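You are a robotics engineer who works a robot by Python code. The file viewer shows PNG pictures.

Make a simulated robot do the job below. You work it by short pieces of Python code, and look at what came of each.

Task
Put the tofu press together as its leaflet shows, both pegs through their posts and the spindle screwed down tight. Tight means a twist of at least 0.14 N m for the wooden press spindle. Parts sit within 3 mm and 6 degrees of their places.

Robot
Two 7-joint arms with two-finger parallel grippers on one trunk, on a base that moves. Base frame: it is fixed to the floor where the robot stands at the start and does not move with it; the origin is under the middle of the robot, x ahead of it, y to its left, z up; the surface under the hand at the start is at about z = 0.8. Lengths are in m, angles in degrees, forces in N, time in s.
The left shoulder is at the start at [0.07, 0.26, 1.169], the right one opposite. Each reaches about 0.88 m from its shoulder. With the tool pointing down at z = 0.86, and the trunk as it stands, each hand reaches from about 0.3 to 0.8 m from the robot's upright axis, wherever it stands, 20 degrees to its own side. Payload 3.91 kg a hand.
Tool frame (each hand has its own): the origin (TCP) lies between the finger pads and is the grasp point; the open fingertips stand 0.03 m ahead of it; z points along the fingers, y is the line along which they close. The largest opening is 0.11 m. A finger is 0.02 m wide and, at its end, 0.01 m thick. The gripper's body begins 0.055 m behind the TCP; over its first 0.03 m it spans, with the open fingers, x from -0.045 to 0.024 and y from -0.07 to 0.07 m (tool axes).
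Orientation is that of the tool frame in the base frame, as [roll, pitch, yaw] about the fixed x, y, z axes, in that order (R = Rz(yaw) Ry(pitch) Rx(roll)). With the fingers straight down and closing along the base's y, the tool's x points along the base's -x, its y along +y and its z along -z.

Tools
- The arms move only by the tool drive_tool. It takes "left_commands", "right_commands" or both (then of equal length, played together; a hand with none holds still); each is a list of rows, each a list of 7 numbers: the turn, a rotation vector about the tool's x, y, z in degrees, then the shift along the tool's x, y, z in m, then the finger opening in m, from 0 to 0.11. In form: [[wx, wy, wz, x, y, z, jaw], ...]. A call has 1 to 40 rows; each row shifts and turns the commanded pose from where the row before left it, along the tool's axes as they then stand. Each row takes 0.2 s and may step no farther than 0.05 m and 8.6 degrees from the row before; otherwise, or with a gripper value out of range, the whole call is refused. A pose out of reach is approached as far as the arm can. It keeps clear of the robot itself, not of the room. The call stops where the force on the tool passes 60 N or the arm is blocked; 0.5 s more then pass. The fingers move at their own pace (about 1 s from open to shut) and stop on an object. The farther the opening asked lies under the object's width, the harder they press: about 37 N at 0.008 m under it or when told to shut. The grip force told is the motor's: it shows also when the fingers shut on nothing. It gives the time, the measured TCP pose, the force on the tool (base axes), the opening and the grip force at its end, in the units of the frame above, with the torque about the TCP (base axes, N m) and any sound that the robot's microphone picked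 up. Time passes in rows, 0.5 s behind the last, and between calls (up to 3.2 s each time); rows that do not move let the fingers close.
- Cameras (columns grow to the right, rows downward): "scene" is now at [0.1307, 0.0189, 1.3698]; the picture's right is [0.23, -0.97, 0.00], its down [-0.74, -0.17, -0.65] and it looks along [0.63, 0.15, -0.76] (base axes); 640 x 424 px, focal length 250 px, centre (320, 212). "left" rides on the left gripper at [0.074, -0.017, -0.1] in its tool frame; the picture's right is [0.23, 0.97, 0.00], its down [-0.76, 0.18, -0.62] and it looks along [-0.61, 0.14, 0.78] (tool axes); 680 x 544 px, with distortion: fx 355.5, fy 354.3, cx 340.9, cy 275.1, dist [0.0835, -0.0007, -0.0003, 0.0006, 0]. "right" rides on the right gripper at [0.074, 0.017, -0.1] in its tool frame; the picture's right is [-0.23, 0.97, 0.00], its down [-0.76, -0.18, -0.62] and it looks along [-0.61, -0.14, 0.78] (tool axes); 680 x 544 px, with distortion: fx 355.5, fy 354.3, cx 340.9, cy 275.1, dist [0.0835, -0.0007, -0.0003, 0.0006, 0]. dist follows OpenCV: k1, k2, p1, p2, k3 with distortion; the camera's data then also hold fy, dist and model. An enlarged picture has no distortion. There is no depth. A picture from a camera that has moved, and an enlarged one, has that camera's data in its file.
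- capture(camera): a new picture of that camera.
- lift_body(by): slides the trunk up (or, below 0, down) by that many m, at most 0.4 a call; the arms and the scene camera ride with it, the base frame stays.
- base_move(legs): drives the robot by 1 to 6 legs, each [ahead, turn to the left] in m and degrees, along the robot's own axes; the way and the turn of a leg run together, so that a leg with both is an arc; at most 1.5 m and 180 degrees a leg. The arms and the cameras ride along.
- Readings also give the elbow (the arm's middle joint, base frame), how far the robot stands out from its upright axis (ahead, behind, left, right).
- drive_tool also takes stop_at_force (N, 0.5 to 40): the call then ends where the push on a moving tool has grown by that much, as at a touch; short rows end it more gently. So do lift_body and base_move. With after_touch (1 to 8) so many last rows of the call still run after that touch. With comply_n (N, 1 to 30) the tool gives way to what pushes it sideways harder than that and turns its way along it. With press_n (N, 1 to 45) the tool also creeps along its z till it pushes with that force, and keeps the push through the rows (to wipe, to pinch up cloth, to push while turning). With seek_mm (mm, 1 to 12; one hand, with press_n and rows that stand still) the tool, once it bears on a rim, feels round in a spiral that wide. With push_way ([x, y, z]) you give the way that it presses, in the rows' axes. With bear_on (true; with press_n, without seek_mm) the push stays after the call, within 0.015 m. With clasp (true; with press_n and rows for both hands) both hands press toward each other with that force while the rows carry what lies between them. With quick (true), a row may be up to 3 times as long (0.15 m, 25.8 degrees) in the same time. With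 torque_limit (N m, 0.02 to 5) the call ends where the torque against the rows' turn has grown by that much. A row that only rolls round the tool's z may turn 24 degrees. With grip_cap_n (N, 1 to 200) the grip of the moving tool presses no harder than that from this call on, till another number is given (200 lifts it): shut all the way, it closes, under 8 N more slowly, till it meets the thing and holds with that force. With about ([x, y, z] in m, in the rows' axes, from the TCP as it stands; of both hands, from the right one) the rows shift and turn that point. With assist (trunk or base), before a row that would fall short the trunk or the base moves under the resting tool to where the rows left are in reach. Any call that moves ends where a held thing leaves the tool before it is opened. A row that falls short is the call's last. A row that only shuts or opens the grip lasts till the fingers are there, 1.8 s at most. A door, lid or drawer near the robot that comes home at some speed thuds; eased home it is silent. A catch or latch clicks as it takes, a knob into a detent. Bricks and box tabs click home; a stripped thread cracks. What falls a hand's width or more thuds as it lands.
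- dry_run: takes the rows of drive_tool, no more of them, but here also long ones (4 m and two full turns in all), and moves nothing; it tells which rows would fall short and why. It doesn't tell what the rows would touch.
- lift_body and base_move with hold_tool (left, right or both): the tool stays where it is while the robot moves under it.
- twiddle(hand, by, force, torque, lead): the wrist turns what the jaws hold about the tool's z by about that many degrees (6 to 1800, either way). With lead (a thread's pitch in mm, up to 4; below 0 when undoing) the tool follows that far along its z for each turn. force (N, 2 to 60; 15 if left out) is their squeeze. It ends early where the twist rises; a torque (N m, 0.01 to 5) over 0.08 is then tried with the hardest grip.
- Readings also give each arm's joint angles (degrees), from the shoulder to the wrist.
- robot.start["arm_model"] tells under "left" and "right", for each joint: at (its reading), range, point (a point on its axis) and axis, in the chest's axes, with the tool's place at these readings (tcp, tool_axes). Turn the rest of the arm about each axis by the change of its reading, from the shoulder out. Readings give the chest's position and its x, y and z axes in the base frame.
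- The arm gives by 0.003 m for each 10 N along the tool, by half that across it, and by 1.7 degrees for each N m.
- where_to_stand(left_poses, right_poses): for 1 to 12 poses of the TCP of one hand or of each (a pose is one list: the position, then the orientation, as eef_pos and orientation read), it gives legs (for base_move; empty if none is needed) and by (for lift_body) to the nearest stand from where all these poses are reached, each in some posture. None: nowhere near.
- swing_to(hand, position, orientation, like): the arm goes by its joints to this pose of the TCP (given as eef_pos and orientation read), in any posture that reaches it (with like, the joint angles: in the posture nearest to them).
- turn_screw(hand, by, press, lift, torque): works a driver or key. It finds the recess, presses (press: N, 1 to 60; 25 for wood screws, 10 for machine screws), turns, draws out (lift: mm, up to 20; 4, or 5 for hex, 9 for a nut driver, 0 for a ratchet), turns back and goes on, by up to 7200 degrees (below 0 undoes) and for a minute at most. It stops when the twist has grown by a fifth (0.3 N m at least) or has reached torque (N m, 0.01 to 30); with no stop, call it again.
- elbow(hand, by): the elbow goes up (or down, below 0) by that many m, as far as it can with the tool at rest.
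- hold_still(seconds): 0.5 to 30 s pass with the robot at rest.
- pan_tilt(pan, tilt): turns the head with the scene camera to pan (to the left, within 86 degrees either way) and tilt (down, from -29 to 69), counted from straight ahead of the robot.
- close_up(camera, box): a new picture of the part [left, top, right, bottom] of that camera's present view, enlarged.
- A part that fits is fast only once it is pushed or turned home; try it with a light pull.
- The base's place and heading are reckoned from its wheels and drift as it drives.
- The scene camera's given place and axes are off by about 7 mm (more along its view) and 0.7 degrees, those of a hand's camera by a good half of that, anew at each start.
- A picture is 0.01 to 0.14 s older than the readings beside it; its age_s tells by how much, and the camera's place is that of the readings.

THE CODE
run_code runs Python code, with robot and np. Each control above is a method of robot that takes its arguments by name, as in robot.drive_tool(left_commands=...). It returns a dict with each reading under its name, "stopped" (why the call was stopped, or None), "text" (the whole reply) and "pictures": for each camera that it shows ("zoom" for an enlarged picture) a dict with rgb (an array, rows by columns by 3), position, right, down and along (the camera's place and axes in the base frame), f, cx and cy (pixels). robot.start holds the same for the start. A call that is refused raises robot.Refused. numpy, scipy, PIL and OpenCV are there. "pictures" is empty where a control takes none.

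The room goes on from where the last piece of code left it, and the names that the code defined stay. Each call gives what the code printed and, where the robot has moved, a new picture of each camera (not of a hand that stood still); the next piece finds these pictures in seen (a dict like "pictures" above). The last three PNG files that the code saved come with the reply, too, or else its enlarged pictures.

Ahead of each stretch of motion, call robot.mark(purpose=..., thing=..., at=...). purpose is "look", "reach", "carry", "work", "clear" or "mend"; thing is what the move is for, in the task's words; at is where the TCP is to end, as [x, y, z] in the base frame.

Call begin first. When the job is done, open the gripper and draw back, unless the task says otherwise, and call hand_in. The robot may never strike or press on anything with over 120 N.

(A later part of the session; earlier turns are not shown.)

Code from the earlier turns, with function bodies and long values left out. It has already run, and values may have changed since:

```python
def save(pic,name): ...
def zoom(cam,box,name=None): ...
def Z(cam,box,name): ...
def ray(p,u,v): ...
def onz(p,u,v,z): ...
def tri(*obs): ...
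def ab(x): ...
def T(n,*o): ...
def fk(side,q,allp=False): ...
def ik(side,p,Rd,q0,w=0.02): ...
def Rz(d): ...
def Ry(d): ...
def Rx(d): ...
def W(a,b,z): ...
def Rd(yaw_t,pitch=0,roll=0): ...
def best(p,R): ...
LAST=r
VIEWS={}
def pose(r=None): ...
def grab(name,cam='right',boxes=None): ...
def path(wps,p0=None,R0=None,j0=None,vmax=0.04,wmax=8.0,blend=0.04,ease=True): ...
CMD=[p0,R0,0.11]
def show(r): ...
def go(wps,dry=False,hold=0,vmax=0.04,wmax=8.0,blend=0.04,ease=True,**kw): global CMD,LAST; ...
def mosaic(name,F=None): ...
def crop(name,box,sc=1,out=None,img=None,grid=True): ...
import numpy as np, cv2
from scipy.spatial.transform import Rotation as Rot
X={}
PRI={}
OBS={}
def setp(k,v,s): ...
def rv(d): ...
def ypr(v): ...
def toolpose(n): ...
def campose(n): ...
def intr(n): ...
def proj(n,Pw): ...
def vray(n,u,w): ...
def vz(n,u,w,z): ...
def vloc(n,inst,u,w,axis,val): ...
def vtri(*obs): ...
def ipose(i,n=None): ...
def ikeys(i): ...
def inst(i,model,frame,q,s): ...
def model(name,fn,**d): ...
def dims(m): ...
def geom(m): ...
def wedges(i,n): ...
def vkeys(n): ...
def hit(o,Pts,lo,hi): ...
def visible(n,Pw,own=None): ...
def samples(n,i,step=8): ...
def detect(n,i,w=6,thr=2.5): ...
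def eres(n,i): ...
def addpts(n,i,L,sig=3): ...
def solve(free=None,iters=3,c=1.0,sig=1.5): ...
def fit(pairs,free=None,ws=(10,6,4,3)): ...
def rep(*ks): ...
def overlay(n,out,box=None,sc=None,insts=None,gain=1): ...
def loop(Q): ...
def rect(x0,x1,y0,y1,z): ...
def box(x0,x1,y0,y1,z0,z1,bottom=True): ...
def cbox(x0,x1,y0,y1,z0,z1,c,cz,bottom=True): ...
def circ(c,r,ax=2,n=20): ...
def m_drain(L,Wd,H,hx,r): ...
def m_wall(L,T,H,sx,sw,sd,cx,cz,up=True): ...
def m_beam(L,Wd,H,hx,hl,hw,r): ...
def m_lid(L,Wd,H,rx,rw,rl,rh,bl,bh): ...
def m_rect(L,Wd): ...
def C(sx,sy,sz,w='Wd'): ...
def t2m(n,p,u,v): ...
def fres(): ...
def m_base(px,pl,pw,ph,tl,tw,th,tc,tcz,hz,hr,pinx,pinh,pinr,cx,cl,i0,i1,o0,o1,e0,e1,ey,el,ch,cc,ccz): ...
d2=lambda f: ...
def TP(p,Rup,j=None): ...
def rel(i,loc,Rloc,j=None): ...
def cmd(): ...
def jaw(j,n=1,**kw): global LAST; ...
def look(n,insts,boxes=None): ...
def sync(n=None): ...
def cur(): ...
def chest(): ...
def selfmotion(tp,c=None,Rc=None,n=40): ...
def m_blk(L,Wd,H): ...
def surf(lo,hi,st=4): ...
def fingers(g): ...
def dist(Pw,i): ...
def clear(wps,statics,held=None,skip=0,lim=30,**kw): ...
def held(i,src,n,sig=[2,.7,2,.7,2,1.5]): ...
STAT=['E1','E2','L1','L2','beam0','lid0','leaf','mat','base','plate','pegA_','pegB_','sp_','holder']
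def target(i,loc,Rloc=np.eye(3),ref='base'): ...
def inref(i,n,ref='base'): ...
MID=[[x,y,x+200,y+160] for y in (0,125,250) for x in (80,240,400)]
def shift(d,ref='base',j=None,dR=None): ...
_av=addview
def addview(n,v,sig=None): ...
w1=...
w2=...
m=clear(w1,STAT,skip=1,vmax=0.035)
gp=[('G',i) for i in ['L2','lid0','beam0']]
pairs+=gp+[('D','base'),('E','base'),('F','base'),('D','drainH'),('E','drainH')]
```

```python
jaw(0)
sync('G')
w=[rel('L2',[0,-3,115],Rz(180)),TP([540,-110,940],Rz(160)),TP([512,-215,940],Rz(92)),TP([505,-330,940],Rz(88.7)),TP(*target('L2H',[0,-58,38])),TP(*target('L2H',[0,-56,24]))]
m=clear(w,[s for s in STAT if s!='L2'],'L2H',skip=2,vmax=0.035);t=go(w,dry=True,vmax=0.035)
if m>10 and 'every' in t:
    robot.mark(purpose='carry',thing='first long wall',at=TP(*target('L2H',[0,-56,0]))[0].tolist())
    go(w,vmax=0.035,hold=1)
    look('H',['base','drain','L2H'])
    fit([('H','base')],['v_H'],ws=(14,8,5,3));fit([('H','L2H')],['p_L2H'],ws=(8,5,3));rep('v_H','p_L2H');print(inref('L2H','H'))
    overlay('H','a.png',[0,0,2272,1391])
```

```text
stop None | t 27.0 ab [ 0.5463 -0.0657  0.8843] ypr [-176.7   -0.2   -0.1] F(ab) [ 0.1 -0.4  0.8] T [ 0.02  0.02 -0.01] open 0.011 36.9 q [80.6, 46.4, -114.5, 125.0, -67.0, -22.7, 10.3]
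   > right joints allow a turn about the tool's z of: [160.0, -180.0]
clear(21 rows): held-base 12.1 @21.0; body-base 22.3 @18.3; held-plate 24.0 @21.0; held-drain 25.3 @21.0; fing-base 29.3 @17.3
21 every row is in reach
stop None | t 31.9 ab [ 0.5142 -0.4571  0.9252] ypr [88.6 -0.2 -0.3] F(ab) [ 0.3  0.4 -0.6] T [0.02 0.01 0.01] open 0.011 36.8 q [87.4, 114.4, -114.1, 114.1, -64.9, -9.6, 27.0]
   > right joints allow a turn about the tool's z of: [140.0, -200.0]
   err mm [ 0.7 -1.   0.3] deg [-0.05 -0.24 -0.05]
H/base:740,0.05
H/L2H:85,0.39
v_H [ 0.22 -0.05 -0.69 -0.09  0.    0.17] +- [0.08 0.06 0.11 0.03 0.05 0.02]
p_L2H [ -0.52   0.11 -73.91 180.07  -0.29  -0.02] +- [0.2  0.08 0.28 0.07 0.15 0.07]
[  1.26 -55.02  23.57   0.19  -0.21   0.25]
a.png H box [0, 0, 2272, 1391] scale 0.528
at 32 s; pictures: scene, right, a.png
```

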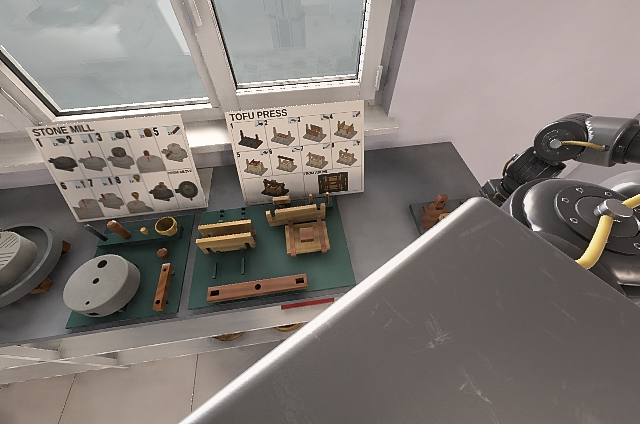

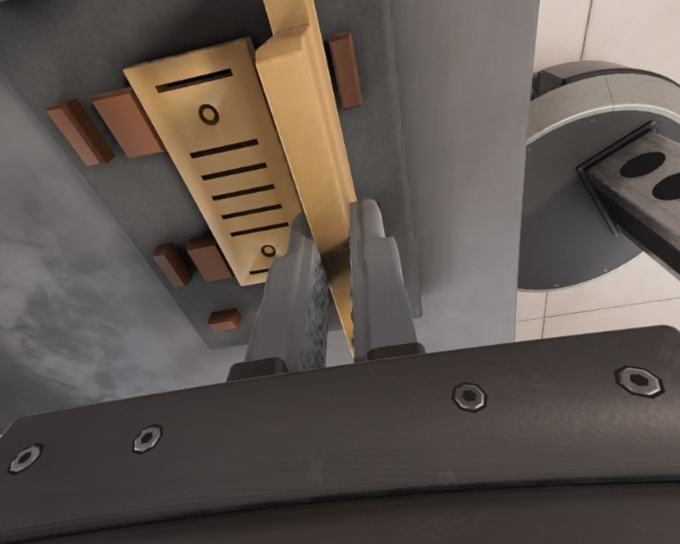

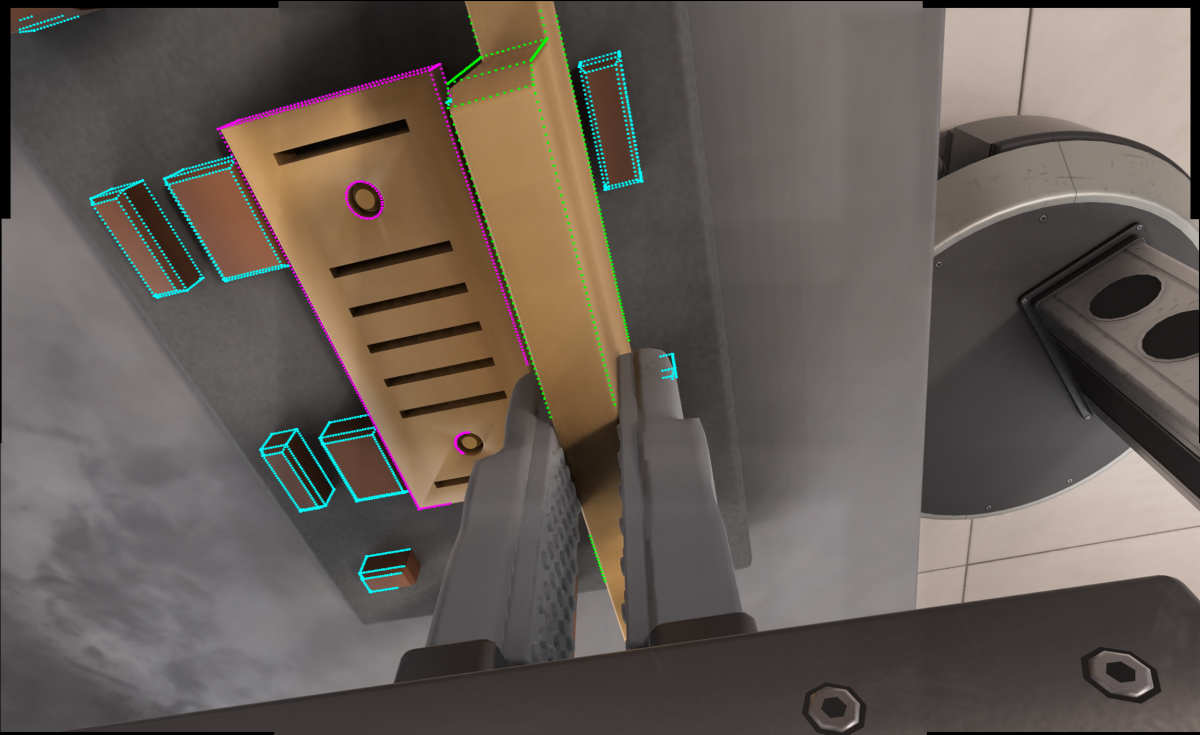

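```python
def seat(n,i,loc,z1,over=2,yaw0=0,F=6,v=0.005):
    sync(n);e=inref(i,n);d=np.array(loc,float)-e[:3];dR=Rz(yaw0-e[3])
    return go([shift([d[0],d[1],d[2]+z1],dR=dR),shift([d[0],d[1],d[2]-over],dR=dR)],vmax=v,blend=0,ease=False,hold=2,stop_at_force=F)
def check(n,i,stat,ref=['base'],boxes=MID,sc=0.5):
    look(n,stat+[i],boxes)
    fit([(n,r) for r in ref],['v_'+n],ws=(14,8,5,3));fit([(n,i)],[],ws=(4,));OBS.pop((n,i),None);rep('v_'+n);print(inref(i,n));overlay(n,'a.png',sc=sc)
seat('H','L2H',[0,-56,0],16)
check('I','L2H',['base','drain'])
```

```text
stop stopped in row 7 (right hand): the force on the tool changed by as much as was asked; the commanded pose now lies on the row's line, as far along as the tool got | t 33.9 ab [ 0.5137 -0.4553  0.9011] ypr [88.6 -0.2 -0.2] F(ab) [ 0.  -0.2 -0.4] T [-0.   -0.03  0.  ] open 0.011 36.6 q [87.6, 112.6, -119.7, 112.3, -59.5, -10.8, 26.2]
   > right joints allow a turn about the tool's z of: [150.0, -200.0]
   > stopped in row 7 (right hand): the force on the tool changed by as much as was asked; the commanded pose now lies on the row's line, as far along as the tool got
   err mm [0.3 0.6 2.3] deg [0.12 0.07 0.02]
I/base:587,0.07
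I/L2H:88,0.75
v_I [ 0.02 -0.24 -0.25 -0.05  0.01  0.16] +- [0.05 0.05 0.1  0.03 0.05 0.01]
[ -0.17 -55.85   0.43   0.17  -0.21   0.19]
a.png I box [0, 0, 982, 1223] scale 0.500
at 34 s; pictures: scene, right, a.png
```

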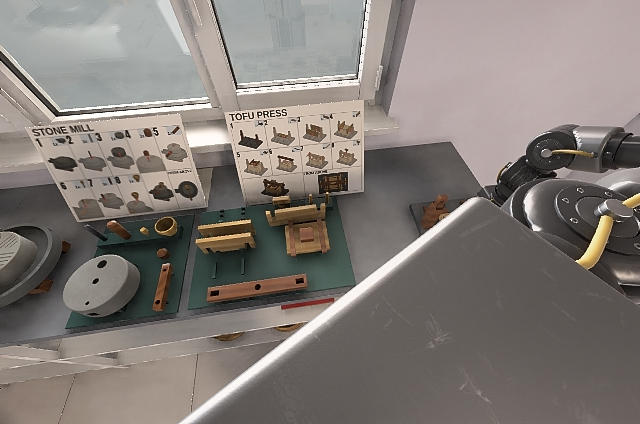

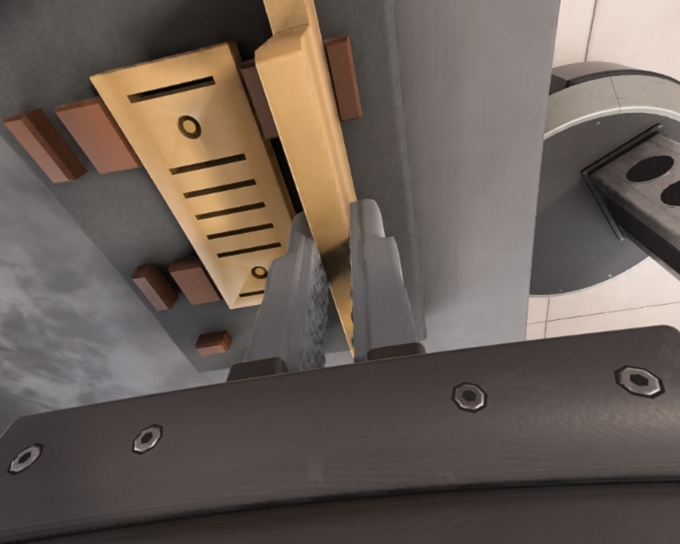

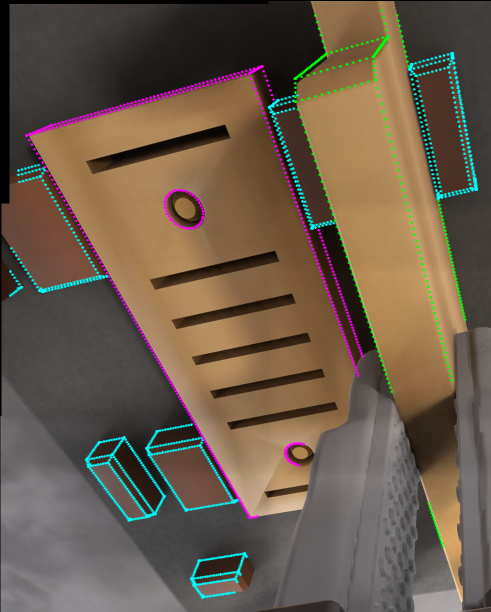

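```python
inst('WF','long','base',[0,-56,0,0,0,0],.5);STAT.remove('L2');STAT.append('WF');pairs+=[('H','base'),('I','base'),('H','L2H')]
robot.mark(purpose='clear',thing='first long wall',at=shift([0,0,45])[0].tolist())
jaw(30);sync('I')
w=[shift([0,0,48]),TP([510,-330,955],Rz(89)),TP([590,-120,955],Rz(90)),rel('L1',[0,0,135],Rz(180),32),rel('L1',[0,0,74],Rz(180),32)]
m=clear(w,STAT,vmax=0.035,blend=0.025);t=go(w,dry=True,vmax=0.035,blend=0.025)
if m>7 and 'every' in t:
    robot.mark(purpose='reach',thing='second long wall',at=w[-1][0].tolist())
    go(w,vmax=0.035,blend=0.025,hold=1)
    look('J',['L1','lid0','beam0','E1','E2'])
    jp=[('J',i) for i in ['L1','lid0','beam0']]
    fit(jp,['v_J'],ws=(14,8,5,3));rep('v_J')
    held('L1H','L1','J',[.3,.5,.3,.5,.3,.5])
    overlay('J','a.png',[0,0,2272,1391])
```

```text
stop None | t 34.4 ab [ 0.514  -0.4553  0.9009] ypr [88.6 -0.2 -0.2] F(ab) [0.  0.3 0.4] T [ 0.01  0.01 -0.01] open 0.0299 0.0 q [87.6, 112.5, -119.8, 112.2, -59.4, -10.7, 26.1]
   > right joints allow a turn about the tool's z of: [150.0, -200.0]
clear(20 rows): fing-sp_ 2.2 @20.0; fing-WF 9.0 @0.7; fing-L1 10.1 @19.0; fing-lid0 15.3 @20.0; fing-base 17.0 @6.0
20 every row is in reach
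at 34 s; pictures: scene, right
```

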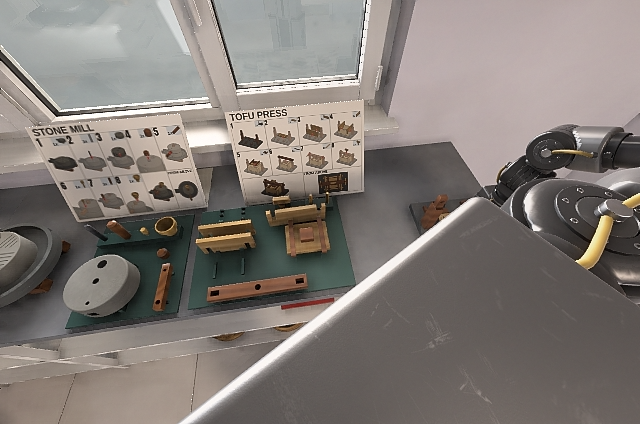

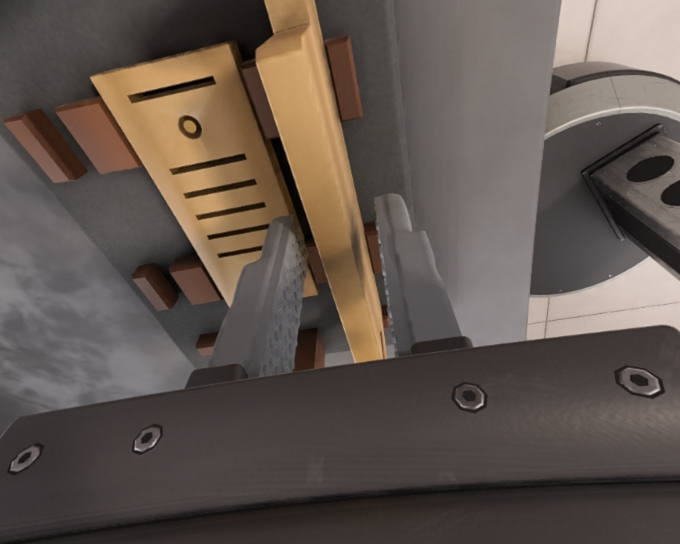

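```python
def m_spb(H):
    a=box(-28,28,-9,9,45,H);b=box(-22,22,-22,22,0,36);c=box(-14,14,-14,14,0,58);return a[0]+b[0],a[1]+b[1]+c[1]
model('spbox',m_spb,H=(78,1))
m=clear(w,STAT,vmax=0.035,blend=0.025)
if m>7:
    robot.mark(purpose='reach',thing='second long wall',at=w[-1][0].tolist())
    go(w,vmax=0.035,blend=0.025,hold=1)
    look('J',['L1','lid0','beam0','E1','E2','sp_'])
    jp=[('J',i) for i in ['L1','lid0','E1','E2']]
    fit(jp,['v_J'],ws=(14,8,5,3));rep('v_J')
    held('L1H','L1','J',[.3,.5,.3,.5,.3,.5])
    overlay('J','a.png',[0,0,2272,1391])
```

```text
clear(20 rows): fing-WF 9.0 @0.7; fing-L1 10.1 @19.0; fing-sp_ 12.7 @20.0; fing-lid0 15.3 @20.0; fing-base 17.0 @6.0
stop None | t 38.9 ab [0.6561 0.0576 0.8822] ypr [91.9  0.2  0.1] F(ab) [-0.4 -0.2 -0.3] T [0.02 0.01 0.01] open 0.033 0.2 q [83.7, 29.6, -112.1, 92.0, -65.2, -6.3, 88.6]
   > right joints allow a turn about the tool's z of: [90.0, -270.0]
   err mm [ 1.2  2.  -2.2] deg [-0.2   0.09 -0.16]
J/L1:159,0.36 J/lid0:266,0.75
v_J [ 0.1  -0.31  0.53  0.01 -0.02  0.  ] +- [0.03 0.04 0.08 0.05 0.04 0.02]
in hand before grip [  -1.35    0.86  -72.67 -179.81    0.19    0.01]
a.png J box [0, 0, 2272, 1391] scale 0.528
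at 39 s; pictures: scene, right, a.png
```

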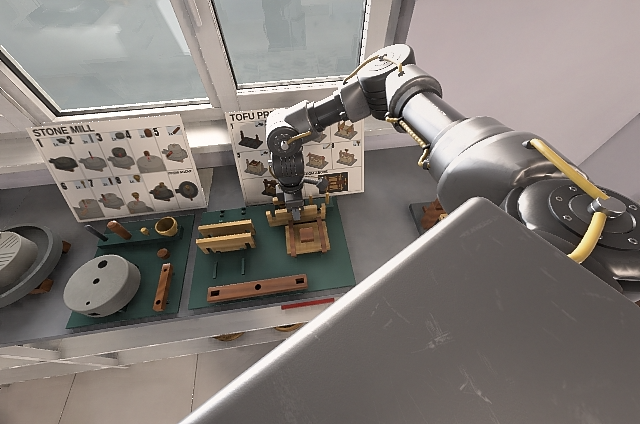

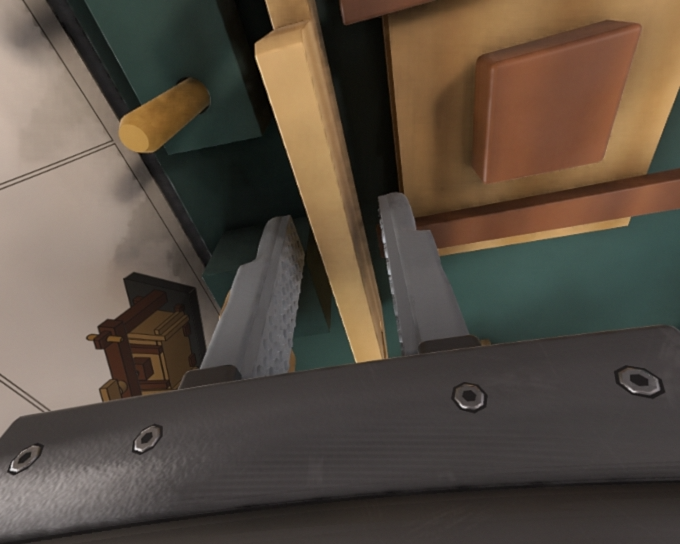

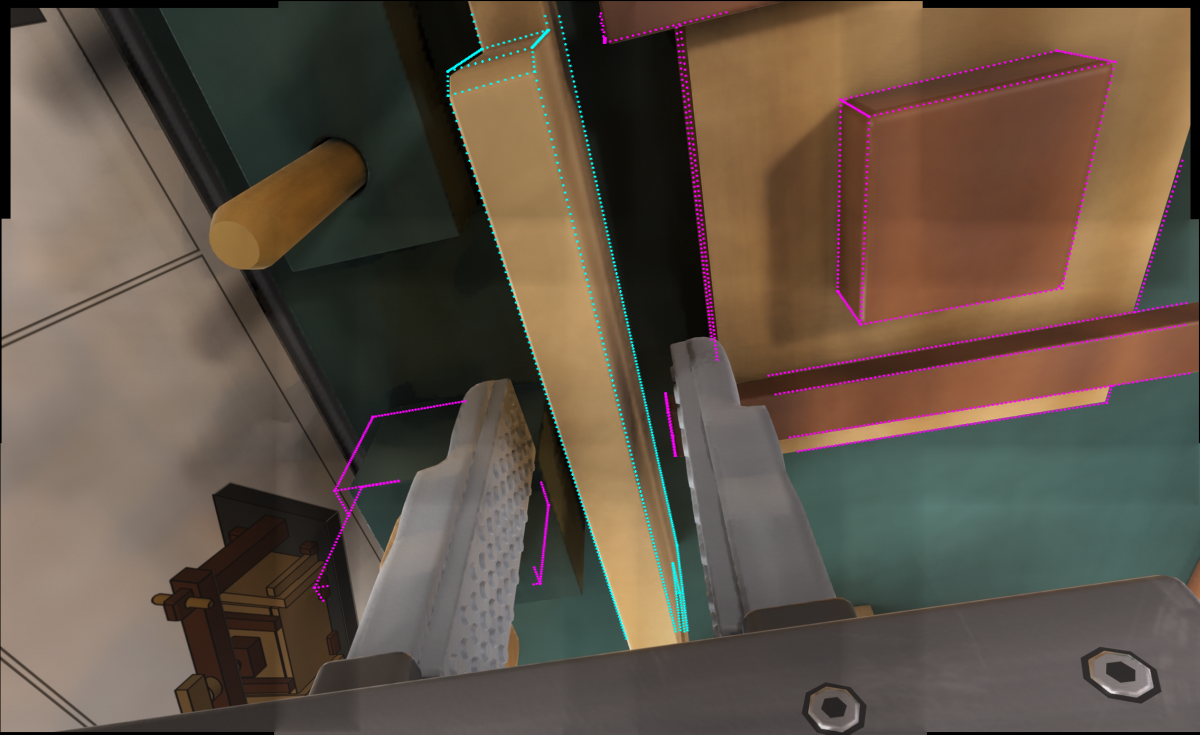

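```python
def grip(dy=0,j=0,**kw):
    global LAST
    rows=([[0,0,0,0,dy/1000,0,j/1000]] if abs(dy)>0.3 else [])+[[0,0,0,0,0,0,j/1000]]
    LAST=robot.drive_tool(right_commands=rows,**kw);show(LAST);CMD[2]=j/1000
    if abs(dy)>0.3: CMD[0]=CMD[0]+CMD[1]@np.array([0,dy/1000,0])
pairs+=[('J','L1'),('J','lid0')]
sync('J');grip(0.8)
w=[shift([0,-3,65]),TP([642,-100,948],Rz(90)),TP([638,-340,948],Rz(88.7)),TP(*target('L1H',[0,58,40])),TP(*target('L1H',[0,56,24]))]
m=clear(w,[s for s in STAT if s!='L1'],'L1H',skip=2,vmax=0.035,blend=0.025);t=go(w,dry=True,vmax=0.035,blend=0.025)
if m>10 and 'every' in t:
    robot.mark(purpose='carry',thing='second long wall',at=TP(*target('L1H',[0,56,0]))[0].tolist())
    go(w,vmax=0.035,blend=0.025,hold=1)
    look('K',['base','drain','WF','L1H'])
    fit([('K','base')],['v_K'],ws=(14,8,5,3));fit([('K','L1H')],['p_L1H'],ws=(8,5,3));rep('v_K','p_L1H');print(inref('L1H','K'))
    fit([('K','WF')],['p_WF'],ws=(8,5,3));rep('p_WF')
    overlay('K','a.png',[0,0,2272,1391])
```

```text
stop None | t 39.9 ab [0.6541 0.0561 0.882 ] ypr [91.9  0.1  0.1] F(ab) [-0.6  1.3  0.2] T [-0.01 -0.03  0.  ] open 0.0112 36.9 q [83.7, 29.6, -112.1, 92.2, -65.2, -6.5, 88.7]
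   > right joints allow a turn about the tool's z of: [90.0, -270.0]
clear(19 rows): held-base 12.1 @19.0; held-lid0 22.5 @2.3; held-plate 24.0 @19.0; held-drain 25.3 @19.0; body-base 26.4 @16.3
19 every row is in reach
stop None | t 44.4 ab [ 0.6282 -0.4586  0.9233] ypr [89.   0.4  0.1] F(ab) [ 0.  -0.7 -1.5] T [-0.   -0.01 -0.02] open 0.0112 36.9 q [95.9, 99.3, -118.3, 94.0, -67.9, -2.7, 23.9]
   > right joints allow a turn about the tool's z of: [150.0, -190.0]
   err mm [ 2.5 -1.3 -0.3] deg [-0.21  0.1   0.35]
K/base:410,0.18
K/L1H:84,0.48
v_K [-0.18  0.24  0.36  0.01  0.04  0.11] +- [0.09 0.07 0.13 0.05 0.06 0.02]
p_L1H [  -1.06    0.17  -72.66 -179.79    0.46   -0.12] +- [0.17 0.09 0.29 0.07 0.14 0.07]
[ 1.05 57.64 24.54  0.64  0.09 -0.27]
K/WF:135,0.65
p_WF [ -0.38 -55.21  -0.17  -0.03  -0.1   -0.08] +- [0.31 0.19 0.27 0.11 0.16 0.12]
a.png K box [0, 0, 2272, 1391] scale 0.528
at 44 s; pictures: scene, right, a.png
```

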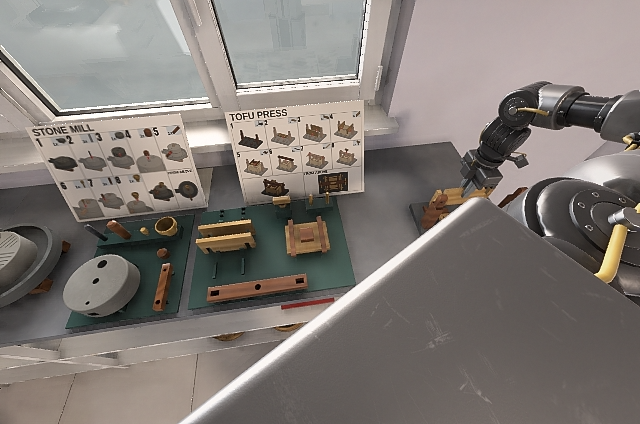

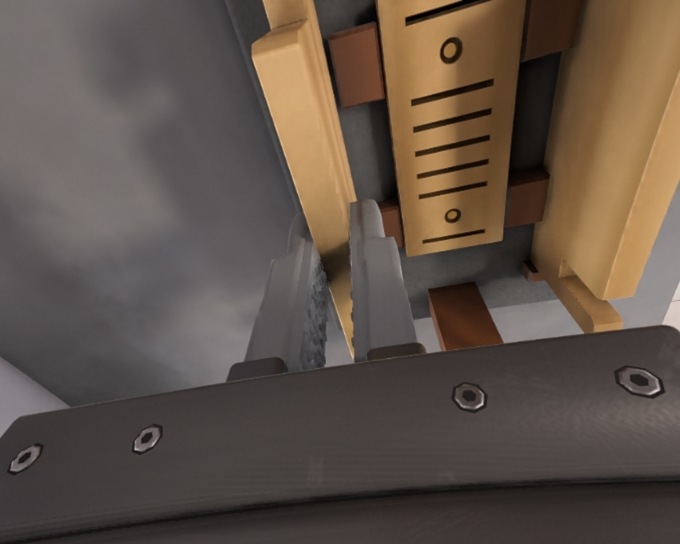

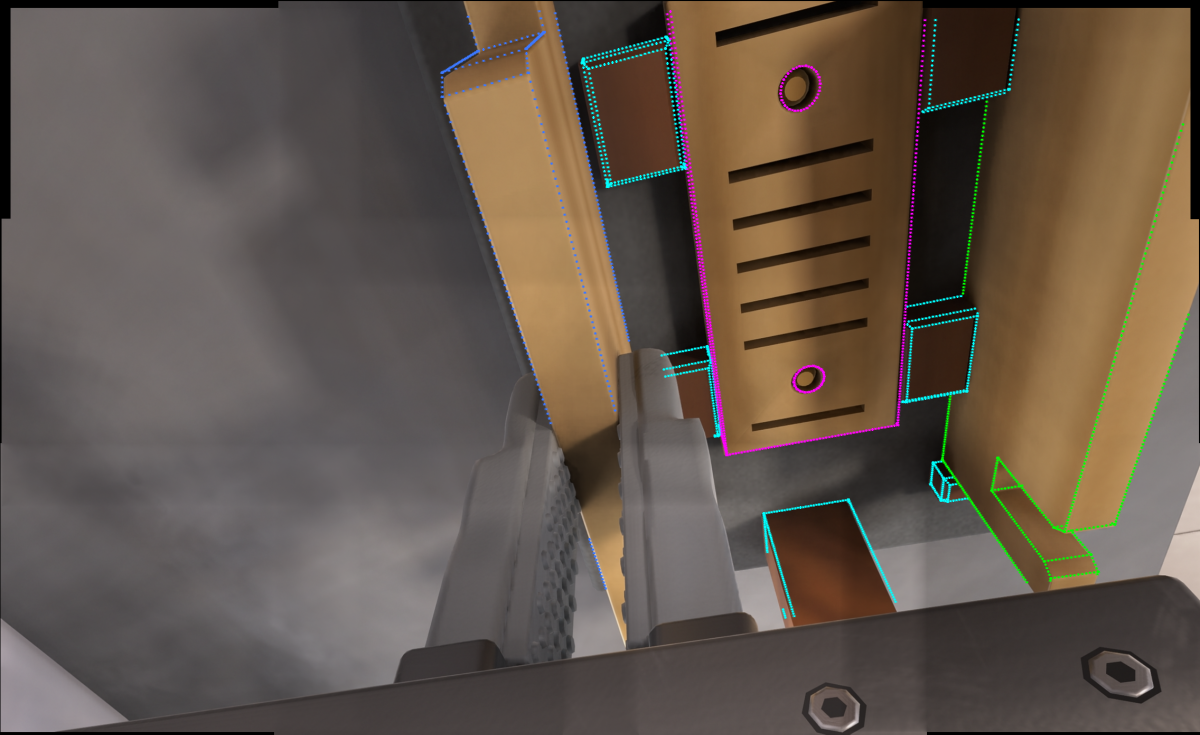

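```python
setp('p_WF',[-0.15,-55.85,0,0.1,0,0],[.3,.2,.05,.15,.03,.3]);setp('p_drain',[0,-.3,0,-.15,0,0],[.3,.3,.05,.2,.03,.03])
kp=[('H','drain'),('I','drain'),('K','drain'),('K','WF'),('K','base'),('K','L1H')];pairs+=kp
fit(kp,ws=(5,3));rep('he','intr','v_K','p_WF','p_drain','p_L1H');print(inref('L1H','K'))
seat('K','L1H',[0,56,0],16)
check('L','L1H',['base','drain','WF'],['base','drain'],None)
```

```text
H/drain:124,0.20 I/drain:135,0.25 K/drain:92,0.70 K/WF:125,0.93 K/base:375,0.20 K/L1H:84,0.26
he [ 72.54  17.74 -95.89   0.2   -0.01  -0.12] +- [0.25 0.22 0.63 0.03 0.04 0.11]
intr [ 0.0007 -0.0001  0.0001] +- [0. 0. 0.]
v_K [-0.16  0.19  0.46  0.01  0.05  0.05] +- [0.31 0.32 0.31 0.05 0.06 0.04]
p_WF [ -0.34 -55.53  -0.01  -0.11  -0.    -0.17] +- [0.19 0.14 0.05 0.08 0.03 0.13]
p_drain [-0.11 -0.2  -0.   -0.15  0.   -0.  ] +- [0.05 0.04 0.05 0.04 0.03 0.03]
p_L1H [  -1.29    0.2   -72.66 -179.83    0.35   -0.09] +- [0.22 0.18 0.29 0.13 0.15 0.1 ]
[ 1.15 57.63 24.94  0.61 -0.02 -0.25]
stop stopped in row 7 (right hand): the force on the tool changed by as much as was asked; the commanded pose now lies on the row's line, as far along as the tool got | t 46.4 ab [ 0.6249 -0.4575  0.8999] ypr [88.5  0.1  0. ] F(ab) [ 0.6 -0.2  0.1] T [ 0.05 -0.03 -0.02] open 0.0112 37.3 q [93.4, 97.5, -122.5, 93.0, -61.0, -2.1, 25.0]
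   > right joints allow a turn about the tool's z of: [150.0, -200.0]
   > stopped in row 7 (right hand): the force on the tool changed by as much as was asked; the commanded pose now lies on the row's line, as far along as the tool got
   err mm [-1.1 -0.1  2.6] deg [ 0.26 -0.17  0.09]
L/base:430,0.03 L/drain:128,0.28
L/L1H:89,0.75
v_L [ 0.31  0.19 -0.29 -0.02  0.01 -0.02] +- [0.06 0.04 0.1  0.03 0.05 0.01]
[-0.23 55.51  0.47  0.04  0.16 -0.07]
a.png L box [806, 0, 2280, 1197] scale 0.500
at 46 s; pictures: scene, right, a.png
```

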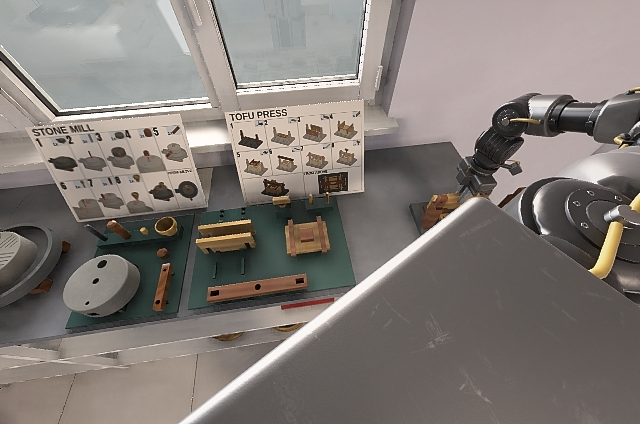

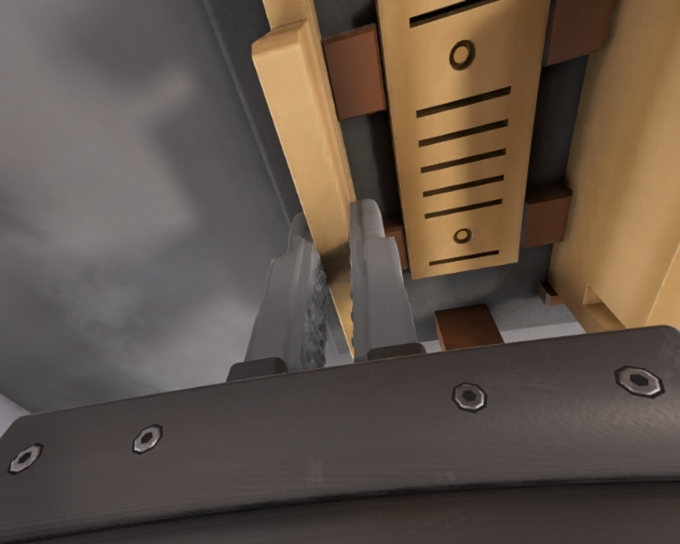

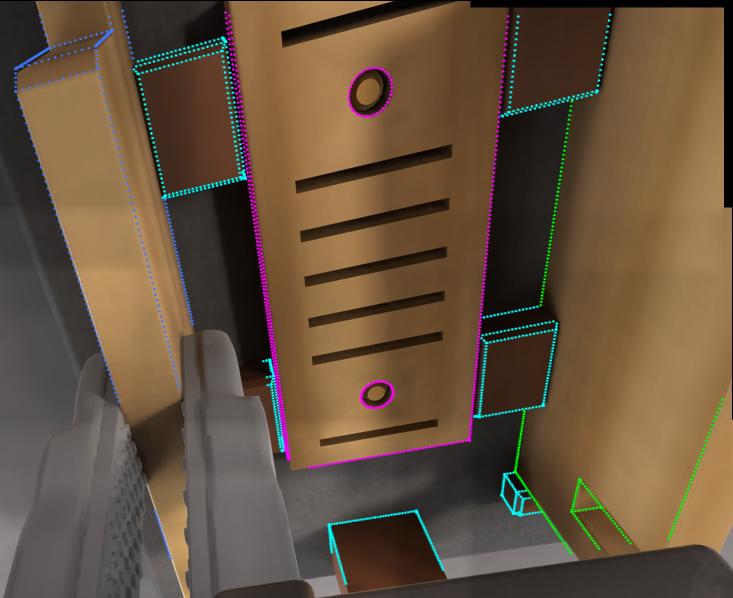

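```python
inst('WB','long','base',[-.2,55.8,0,0,0,0],[.3,.25,.05,.15,.03,.3]);STAT.remove('L1');STAT.append('WB');pairs+=[('L','base'),('L','drain')]
sync('L');CMD[2]=0.030
GE=np.array([29.5,0,76.4]);RE=Ry(15)
def sethand(i,m,loc,Rloc,sig): 
    inst(i,m,'hand',np.r_[-Rloc.T@np.array(loc,float),Rot.from_matrix(Rloc.T).as_euler('ZYX',degrees=True)],sig)
sethand('EH','end',GE,RE,1)
w1=[shift([0,0,48]),TP([645,-345,960],Rz(112)),TP([635,-100,965],Rz(180)),TP([595,150,965],Rz(250)@Ry(10)),rel('E1',GE+[0,0,62],RE,28),rel('E1',GE,RE,28)]
clear(w1,STAT,vmax=0.035,blend=0.025);go(w1,dry=True,vmax=0.035,blend=0.025)
def tpath(src,x,H='EH'): return [rel(src,GE+[0,0,92],RE,12),TP([640,-100,985],Rz(215)@RE),TP(*target(H,[-125,122,88],Rz(-88))),TP(*target(H,[-45,112,88],Rz(-90))),TP(*target(H,[x+(8 if x<0 else -8),15,86],Rz(-90))),TP(*target(H,[x,0,80],Rz(-90)))]
def sim(*ws,**kw):
    """dry run of several ways in a row, in long rows"""
    w=sum(ws,[]);v=0.045
    while len(path(w,vmax=v,wmax=v*250,blend=0)[0])>40: v*=1.1
    return go(w,dry=True,vmax=v,wmax=v*250,blend=0)
def clear_from(start,w,stat,held=None,op=None,**kw):
    global CMD,LAST
    c0,l0=CMD,LAST;CMD=[start[0],start[1],start[2] if start[2] is not None else op/1000];LAST=dict(LAST,right_opening=(op or 0)/1000)
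    try: return clear(w,stat,held,**kw)
    finally: CMD,LAST=c0,l0
for x in (71,-71):
    w2=tpath('E1',x);fin=[TP(*target('EH',[x,0,0],Rz(-90)),20)]
    sim(w1,w2,fin)
    clear_from(rel('E1',GE,RE,12),w2,[s for s in STAT if s!='E1'],'EH',12,skip=2,vmax=0.035,blend=0.025)
    clear_from(w2[-1],fin,STAT,None,20)
```

```text
clear(28 rows): fing-E1 8.1 @27.7; fing-WB 8.9 @1.3; fing-E2 9.8 @28.0; fing-base 27.4 @4.7
28 every row is in reach
39 every row is in reach
clear(28 rows): held-WF 10.6 @28.0; held-WB 10.7 @28.0; fing-base 17.0 @28.0; held-sp_ 19.4 @10.7; held-pegA_ 21.7 @12.0; held-pegB_ 22.4 @13.0; held-E2 23.4 @5.3; held-base 26.2 @28.0
clear(3 rows): fing-base 6.7 @3.0; fing-WF 10.1 @3.0; body-base 13.5 @3.0
38 every row is in reach
clear(26 rows): held-WF 10.5 @26.0; held-WB 10.6 @26.0; fing-base 17.0 @26.0; held-sp_ 18.9 @10.3; held-pegA_ 21.7 @11.7; held-pegB_ 22.4 @12.7; held-E2 23.5 @5.3; held-base 26.2 @20.7
clear(3 rows): fing-base 6.7 @2.7; fing-WF 9.8 @3.0; body-base 13.5 @3.0
at 46 s; pictures: scene
```

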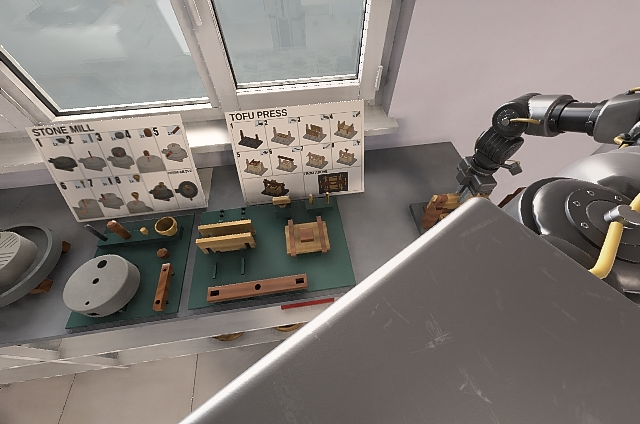

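```python
robot.mark(purpose='clear',thing='second long wall',at=w1[0][0].tolist())
jaw(30);sync('L')
w1[-1]=rel('E1',GE,RE,30);w1[-2]=rel('E1',GE+[0,0,62],RE,30)
robot.mark(purpose='reach',thing='first end wall',at=w1[-1][0].tolist())
go(w1,vmax=0.035,blend=0.025,hold=1)
look('M',['E1','E2','beam0','mat'])
mp=[('M',i) for i in ['E1','E2','beam0']]
fit(mp,['v_M'],ws=(16,8,5,3));rep('v_M')
held('E1H','E1','M',[.3,.5,.3,.5,.3,.5])
overlay('M','a.png',[0,0,2272,1391])
```

```text
stop None | t 47.1 ab [ 0.6251 -0.4577  0.8995] ypr [88.5  0.1  0. ] F(ab) [-0.  -0.8  0. ] T [ 0.01 -0.    0.02] open 0.0302 0.0 q [93.4, 97.5, -122.5, 93.0, -60.9, -2.1, 25.1]
   > right joints allow a turn about the tool's z of: [150.0, -200.0]
stop None | t 53.2 ab [0.5821 0.2382 0.8872] ypr [-89.3  14.7  -0.1] F(ab) [-0.  -0.5 -0.2] T [-0.02 -0.    0.02] open 0.0302 0.2 q [83.3, 12.1, -112.4, 86.8, -51.4, -8.3, -79.2]
   > right joints allow a turn about the tool's z of: [270.0, -110.0]
   err mm [-0.3  0.7  1. ] deg [-0.3  -0.03  0.08]
M/E1:127,0.42 M/E2:49,1.02 M/beam0:134,0.59
v_M [ 0.3  -0.63 -0.89 -0.07 -0.03 -0.03] +- [0.03 0.11 0.09 0.05 0.03 0.03]
in hand before grip [ -9.45  -0.39 -81.63   0.04 -14.65  -0.11]
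a.png M box [0, 0, 2272, 1391] scale 0.528
at 53 s; pictures: scene, right, a.png
```

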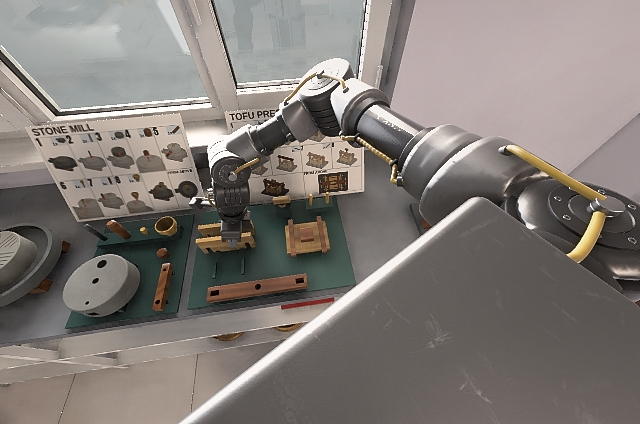

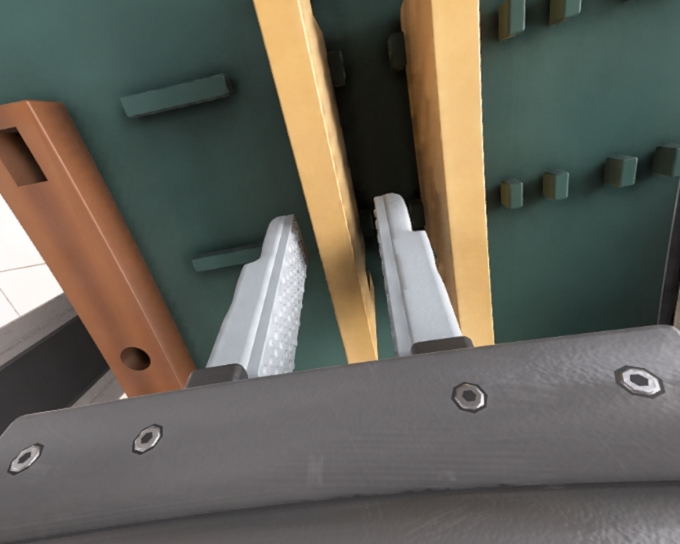

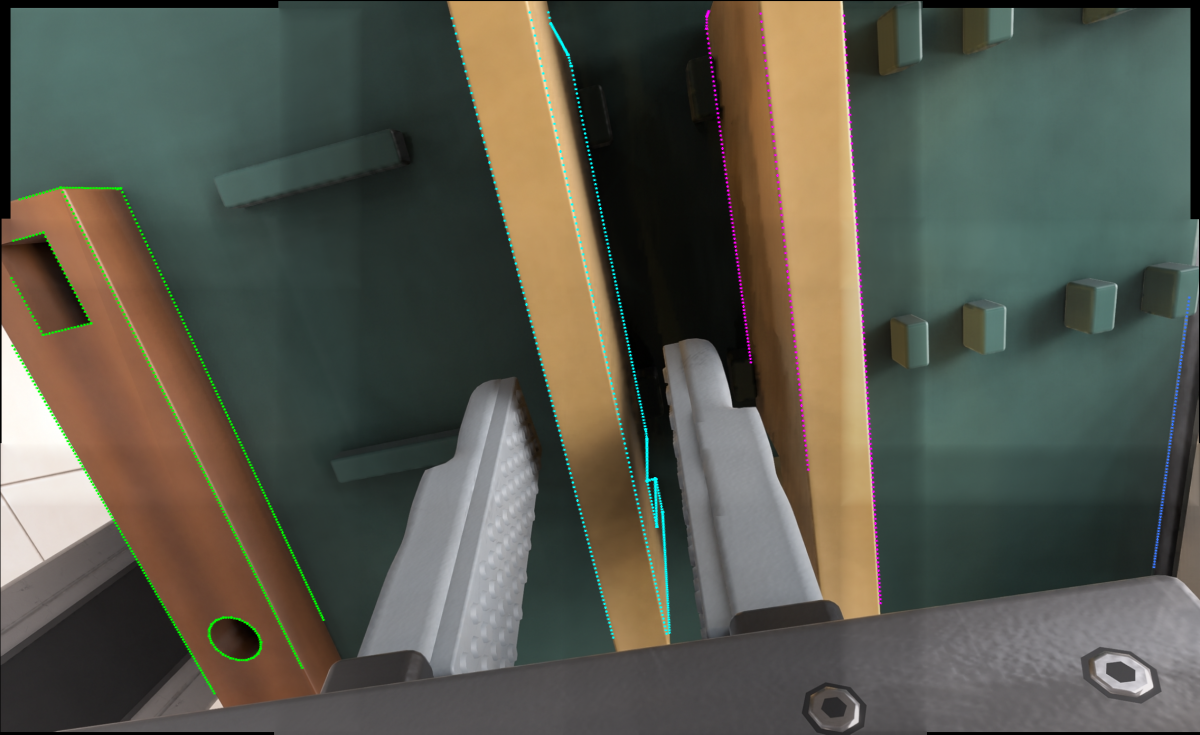

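```python
pairs+=mp;fit(mp,ws=(4,3));rep('he','v_M','p_E1','p_base','d_end','d_beam')
held('E1H','E1','M',[.2,.5,.2,.5,.15,.5])
sync('M');grip(-0.35)
w=tpath('E1',71,'E1H');w.insert(0,shift([0,0,25]))
m=clear(w,[s for s in STAT if s!='E1'],'E1H',skip=2,vmax=0.035,blend=0.025);t=go(w,dry=True,vmax=0.035,blend=0.025)
if m>9 and 'every' in t:
    robot.mark(purpose='carry',thing='first end wall',at=TP(*target('E1H',[71,0,0],Rz(-90)))[0].tolist())
    go(w,vmax=0.035,blend=0.025,hold=1)
    look('N',['base','drain','WF','WB','E1H'])
    fit([('N','base'),('N','drain')],['v_N'],ws=(14,8,5,3));fit([('N','E1H')],['p_E1H'],ws=(8,5,3));rep('v_N','p_E1H');print(inref('E1H','N'))
    fit([('N','WF'),('N','WB')],['p_WF','p_WB'],ws=(8,5,3));rep('p_WF','p_WB')
    overlay('N','a.png',[0,0,2272,1391])
```

```text
M/E1:127,0.33 M/E2:50,0.50 M/beam0:134,0.16
he [ 72.46  17.73 -95.86   0.19  -0.03  -0.13] +- [0.23 0.21 0.6  0.03 0.04 0.1 ]
v_M [ 0.25 -0.33 -0.67 -0.05 -0.02  0.01] +- [0.41 0.44 0.32 0.06 0.06 0.04]
p_E1 [581.85 267.17 809.87 -89.33   0.    -0.08] +- [0.38 0.34 0.66 0.1  0.02 0.06]
p_base [ 569.56 -457.7   826.62  -91.41    0.01    0.  ] +- [0.31 0.34 0.65 0.11 0.02 0.02]
d_end L=151.82 T=11.73 H=69.95 sx=56.03 sw=13.25 sd=35.25 cx=1.74 cz=3.41
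d_beam L=267.73 Wd=35.46 H=19.89 hx=114.04 hl=22.95 hw=14.92 r=8.49
in hand before grip [ -9.24  -0.34 -81.7    0.03 -14.66  -0.05]
stop None | t 54.1 ab [0.5817 0.2383 0.8868] ypr [-89.3  14.7   0. ] F(ab) [ 0.5 -0.6  0.3] T [-0.01 -0.03 -0.05] open 0.0107 36.7 q [83.3, 12.0, -112.4, 86.9, -51.4, -8.4, -79.0]
   > right joints allow a turn about the tool's z of: [270.0, -110.0]
clear(28 rows): held-WF 10.6 @28.0; held-WB 10.7 @28.0; fing-base 17.1 @28.0; held-sp_ 19.7 @10.7; held-pegA_ 22.0 @12.0; held-pegB_ 22.5 @13.0; held-E2 23.6 @5.3; held-base 26.2 @28.0
28 every row is in reach
stop None | t 60.3 ab [ 0.5385 -0.5287  0.9785] ypr [178.5  14.4  -0.1] F(ab) [ 0.7  0.7 -0.4] T [-0.03  0.    0.02] open 0.012 0.1 q [95.9, 127.4, -103.8, 108.3, -68.0, -8.7, -81.1]
   > right joints allow a turn about the tool's z of: [250.0, -90.0]
   err mm [ 0.3 -0.8 -4.8] deg [ 0.14  0.26 -0.06]
N/base:909,0.25 N/drain:93,0.22
N/E1H:10,0.15
v_N [ 0.23 -0.38 -0.03  0.03 -0.05 -0.02] +- [0.02 0.04 0.09 0.02 0.02 0.01]
p_E1H [ -9.24   0.06 -81.7   -0.07 -14.66   0.01] +- [0.19 0.28 0.2  0.33 0.15 0.16]
[ 72.23   0.05  75.21 -90.19  -0.15  -0.11]
N/WF:108,1.12 N/WB:229,0.31
p_WF [ -0.84 -55.66   0.    -0.12  -0.01   0.09] +- [0.08 0.12 0.05 0.07 0.03 0.09]
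p_WB [-0.36 55.58  0.02 -0.01 -0.   -0.11] +- [0.04 0.06 0.05 0.02 0.03 0.05]
a.png N box [0, 0, 2272, 1391] scale 0.528
at 60 s; pictures: scene, right, a.png
```

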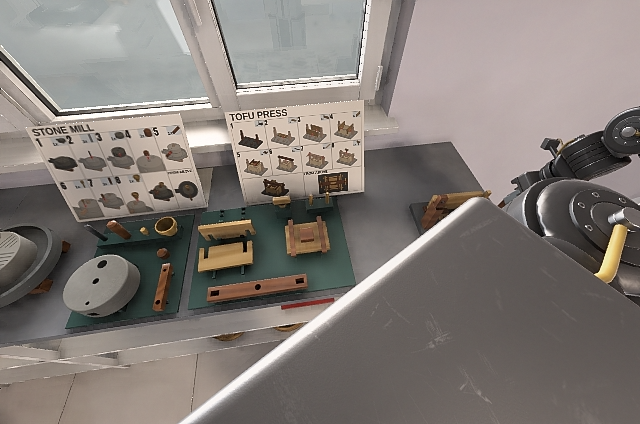

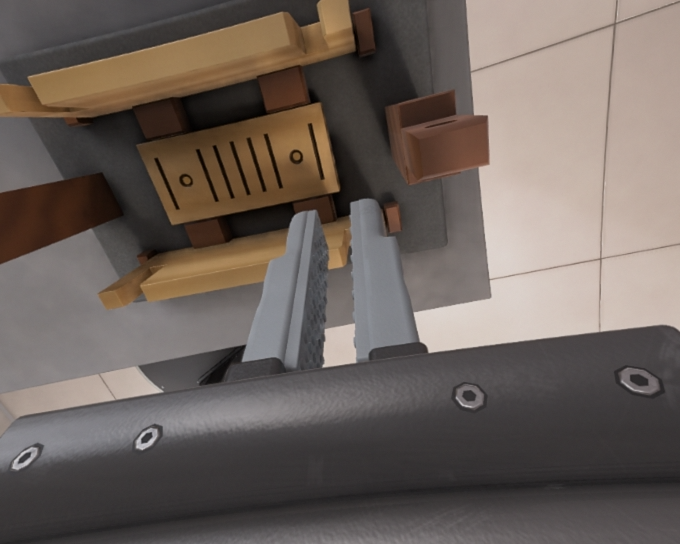

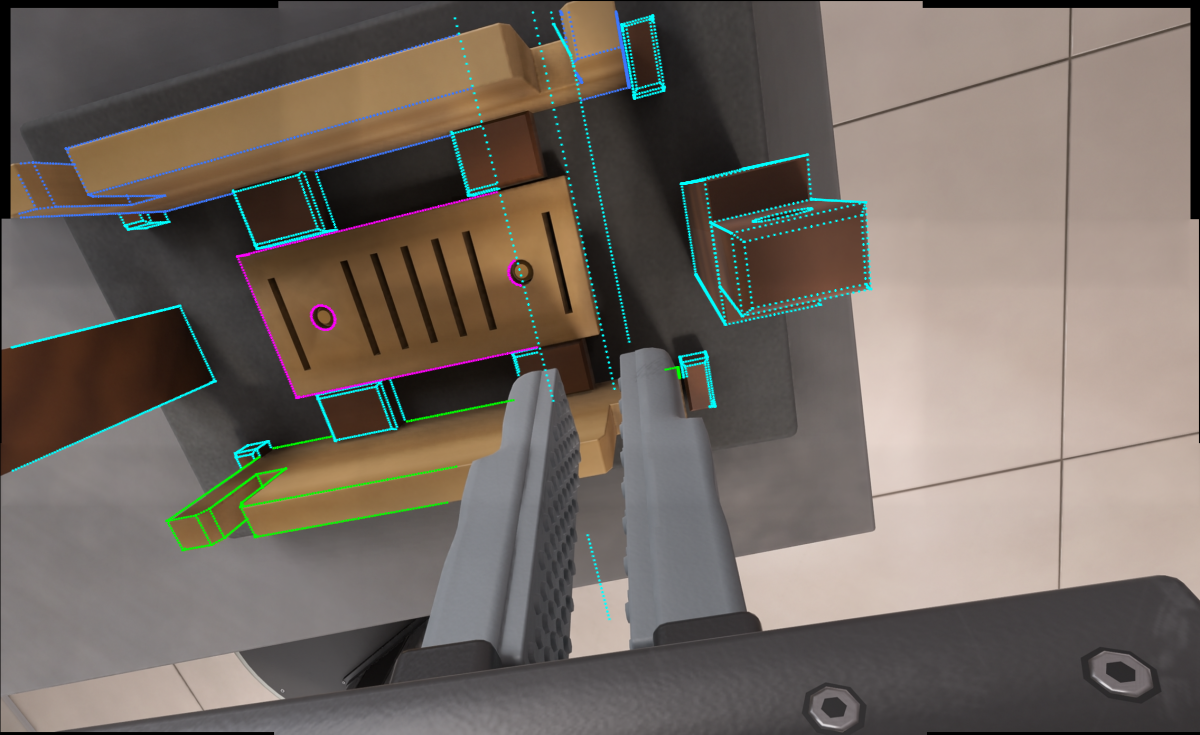

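```python
OBS.pop(('N','E1H'),None);VIEWS['N']['inst'].remove('E1H')
np_=[('N',i) for i in ['base','drain','WF','WB']];pairs+=np_;fit(np_,ws=(4,3));rep('he','p_WF','p_WB','d_long','d_base')
_go=go
def go(wps,dry=False,release=False,**kw):
    if not dry and not release and LAST['right_finger_force']>5:
        assert all(w[2] is None for w in wps) and CMD[2]<LAST['right_opening']-0.005,'would loosen the grip'
    return _go(wps,dry=dry,**kw)
def slook(n,boxes,insts,like='SA'):
    grab(n,'scene',boxes);mosaic(n);addview(n,VIEWS[n]);VIEWS[n]['inst']=list(insts)
    if like:
        p,R=toolpose(like);X['v_'+n]=np.r_[p-VIEWS[n]['tp'],np.degrees(Rot.from_matrix(R@VIEWS[n]['tR'].T).as_rotvec())]
slook('SN',[[x,y,x+107,y+71] for y in (190,243) for x in (182,262)],['E2','beam0','lid0','mat','leaf'])
fit([('SN',i) for i in ['lid0','leaf','beam0','E2']],['v_SN'],ws=(8,5,3));rep('v_SN','v_SA')
overlay('SN','a.png');crop('SN',[0,150,600,650],2,'b.png');
```

```text
N/base:1031,0.23 N/drain:166,0.20 N/WF:161,0.78 N/WB:301,0.45
he [ 72.47  17.8  -96.02   0.19  -0.04  -0.12] +- [0.22 0.19 0.57 0.03 0.03 0.1 ]
p_WF [ -0.7  -55.69  -0.01   0.07  -0.    -0.01] +- [0.09 0.11 0.05 0.05 0.03 0.09]
p_WB [-0.46 55.58  0.01 -0.04 -0.01 -0.06] +- [0.07 0.07 0.05 0.02 0.03 0.06]
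d_long L=182.20 T=11.83 H=69.93 sx=71.17 sw=12.68 sd=35.10 cx=2.29 cz=4.41
d_base px=114.07 pl=22.06 pw=31.98 ph=102.85 tl=22.05 tw=14.11 th=145.35 tc=1.51 tcz=2.93 hz=128.71 hr=5.24 pinx=40.00 pinh=11.05 pinr=2.52 cx=42.02 cl=28.08 i0=28.96 i1=49.67 o0=62.38 o1=72.08 e0=91.78 e1=101.90 ey=56.01 el=20.04 ch=12.01 cc=1.21 ccz=2.43
SN/lid0:308,0.61 SN/leaf:24,0.10 SN/beam0:152,0.27 SN/E2:129,0.19
v_SN [-2.78 -1.35  8.1   0.48 -0.04  0.02] +- [0.81 1.17 0.75 0.08 0.07 0.04]
v_SA [-3.1  -1.66  7.98  0.5  -0.07  0.03] +- [1.   1.04 1.26 0.06 0.08 0.1 ]
a.png SN box [4, 0, 1069, 742] scale 1.127
at 60 s; pictures: a.png, b.png
```

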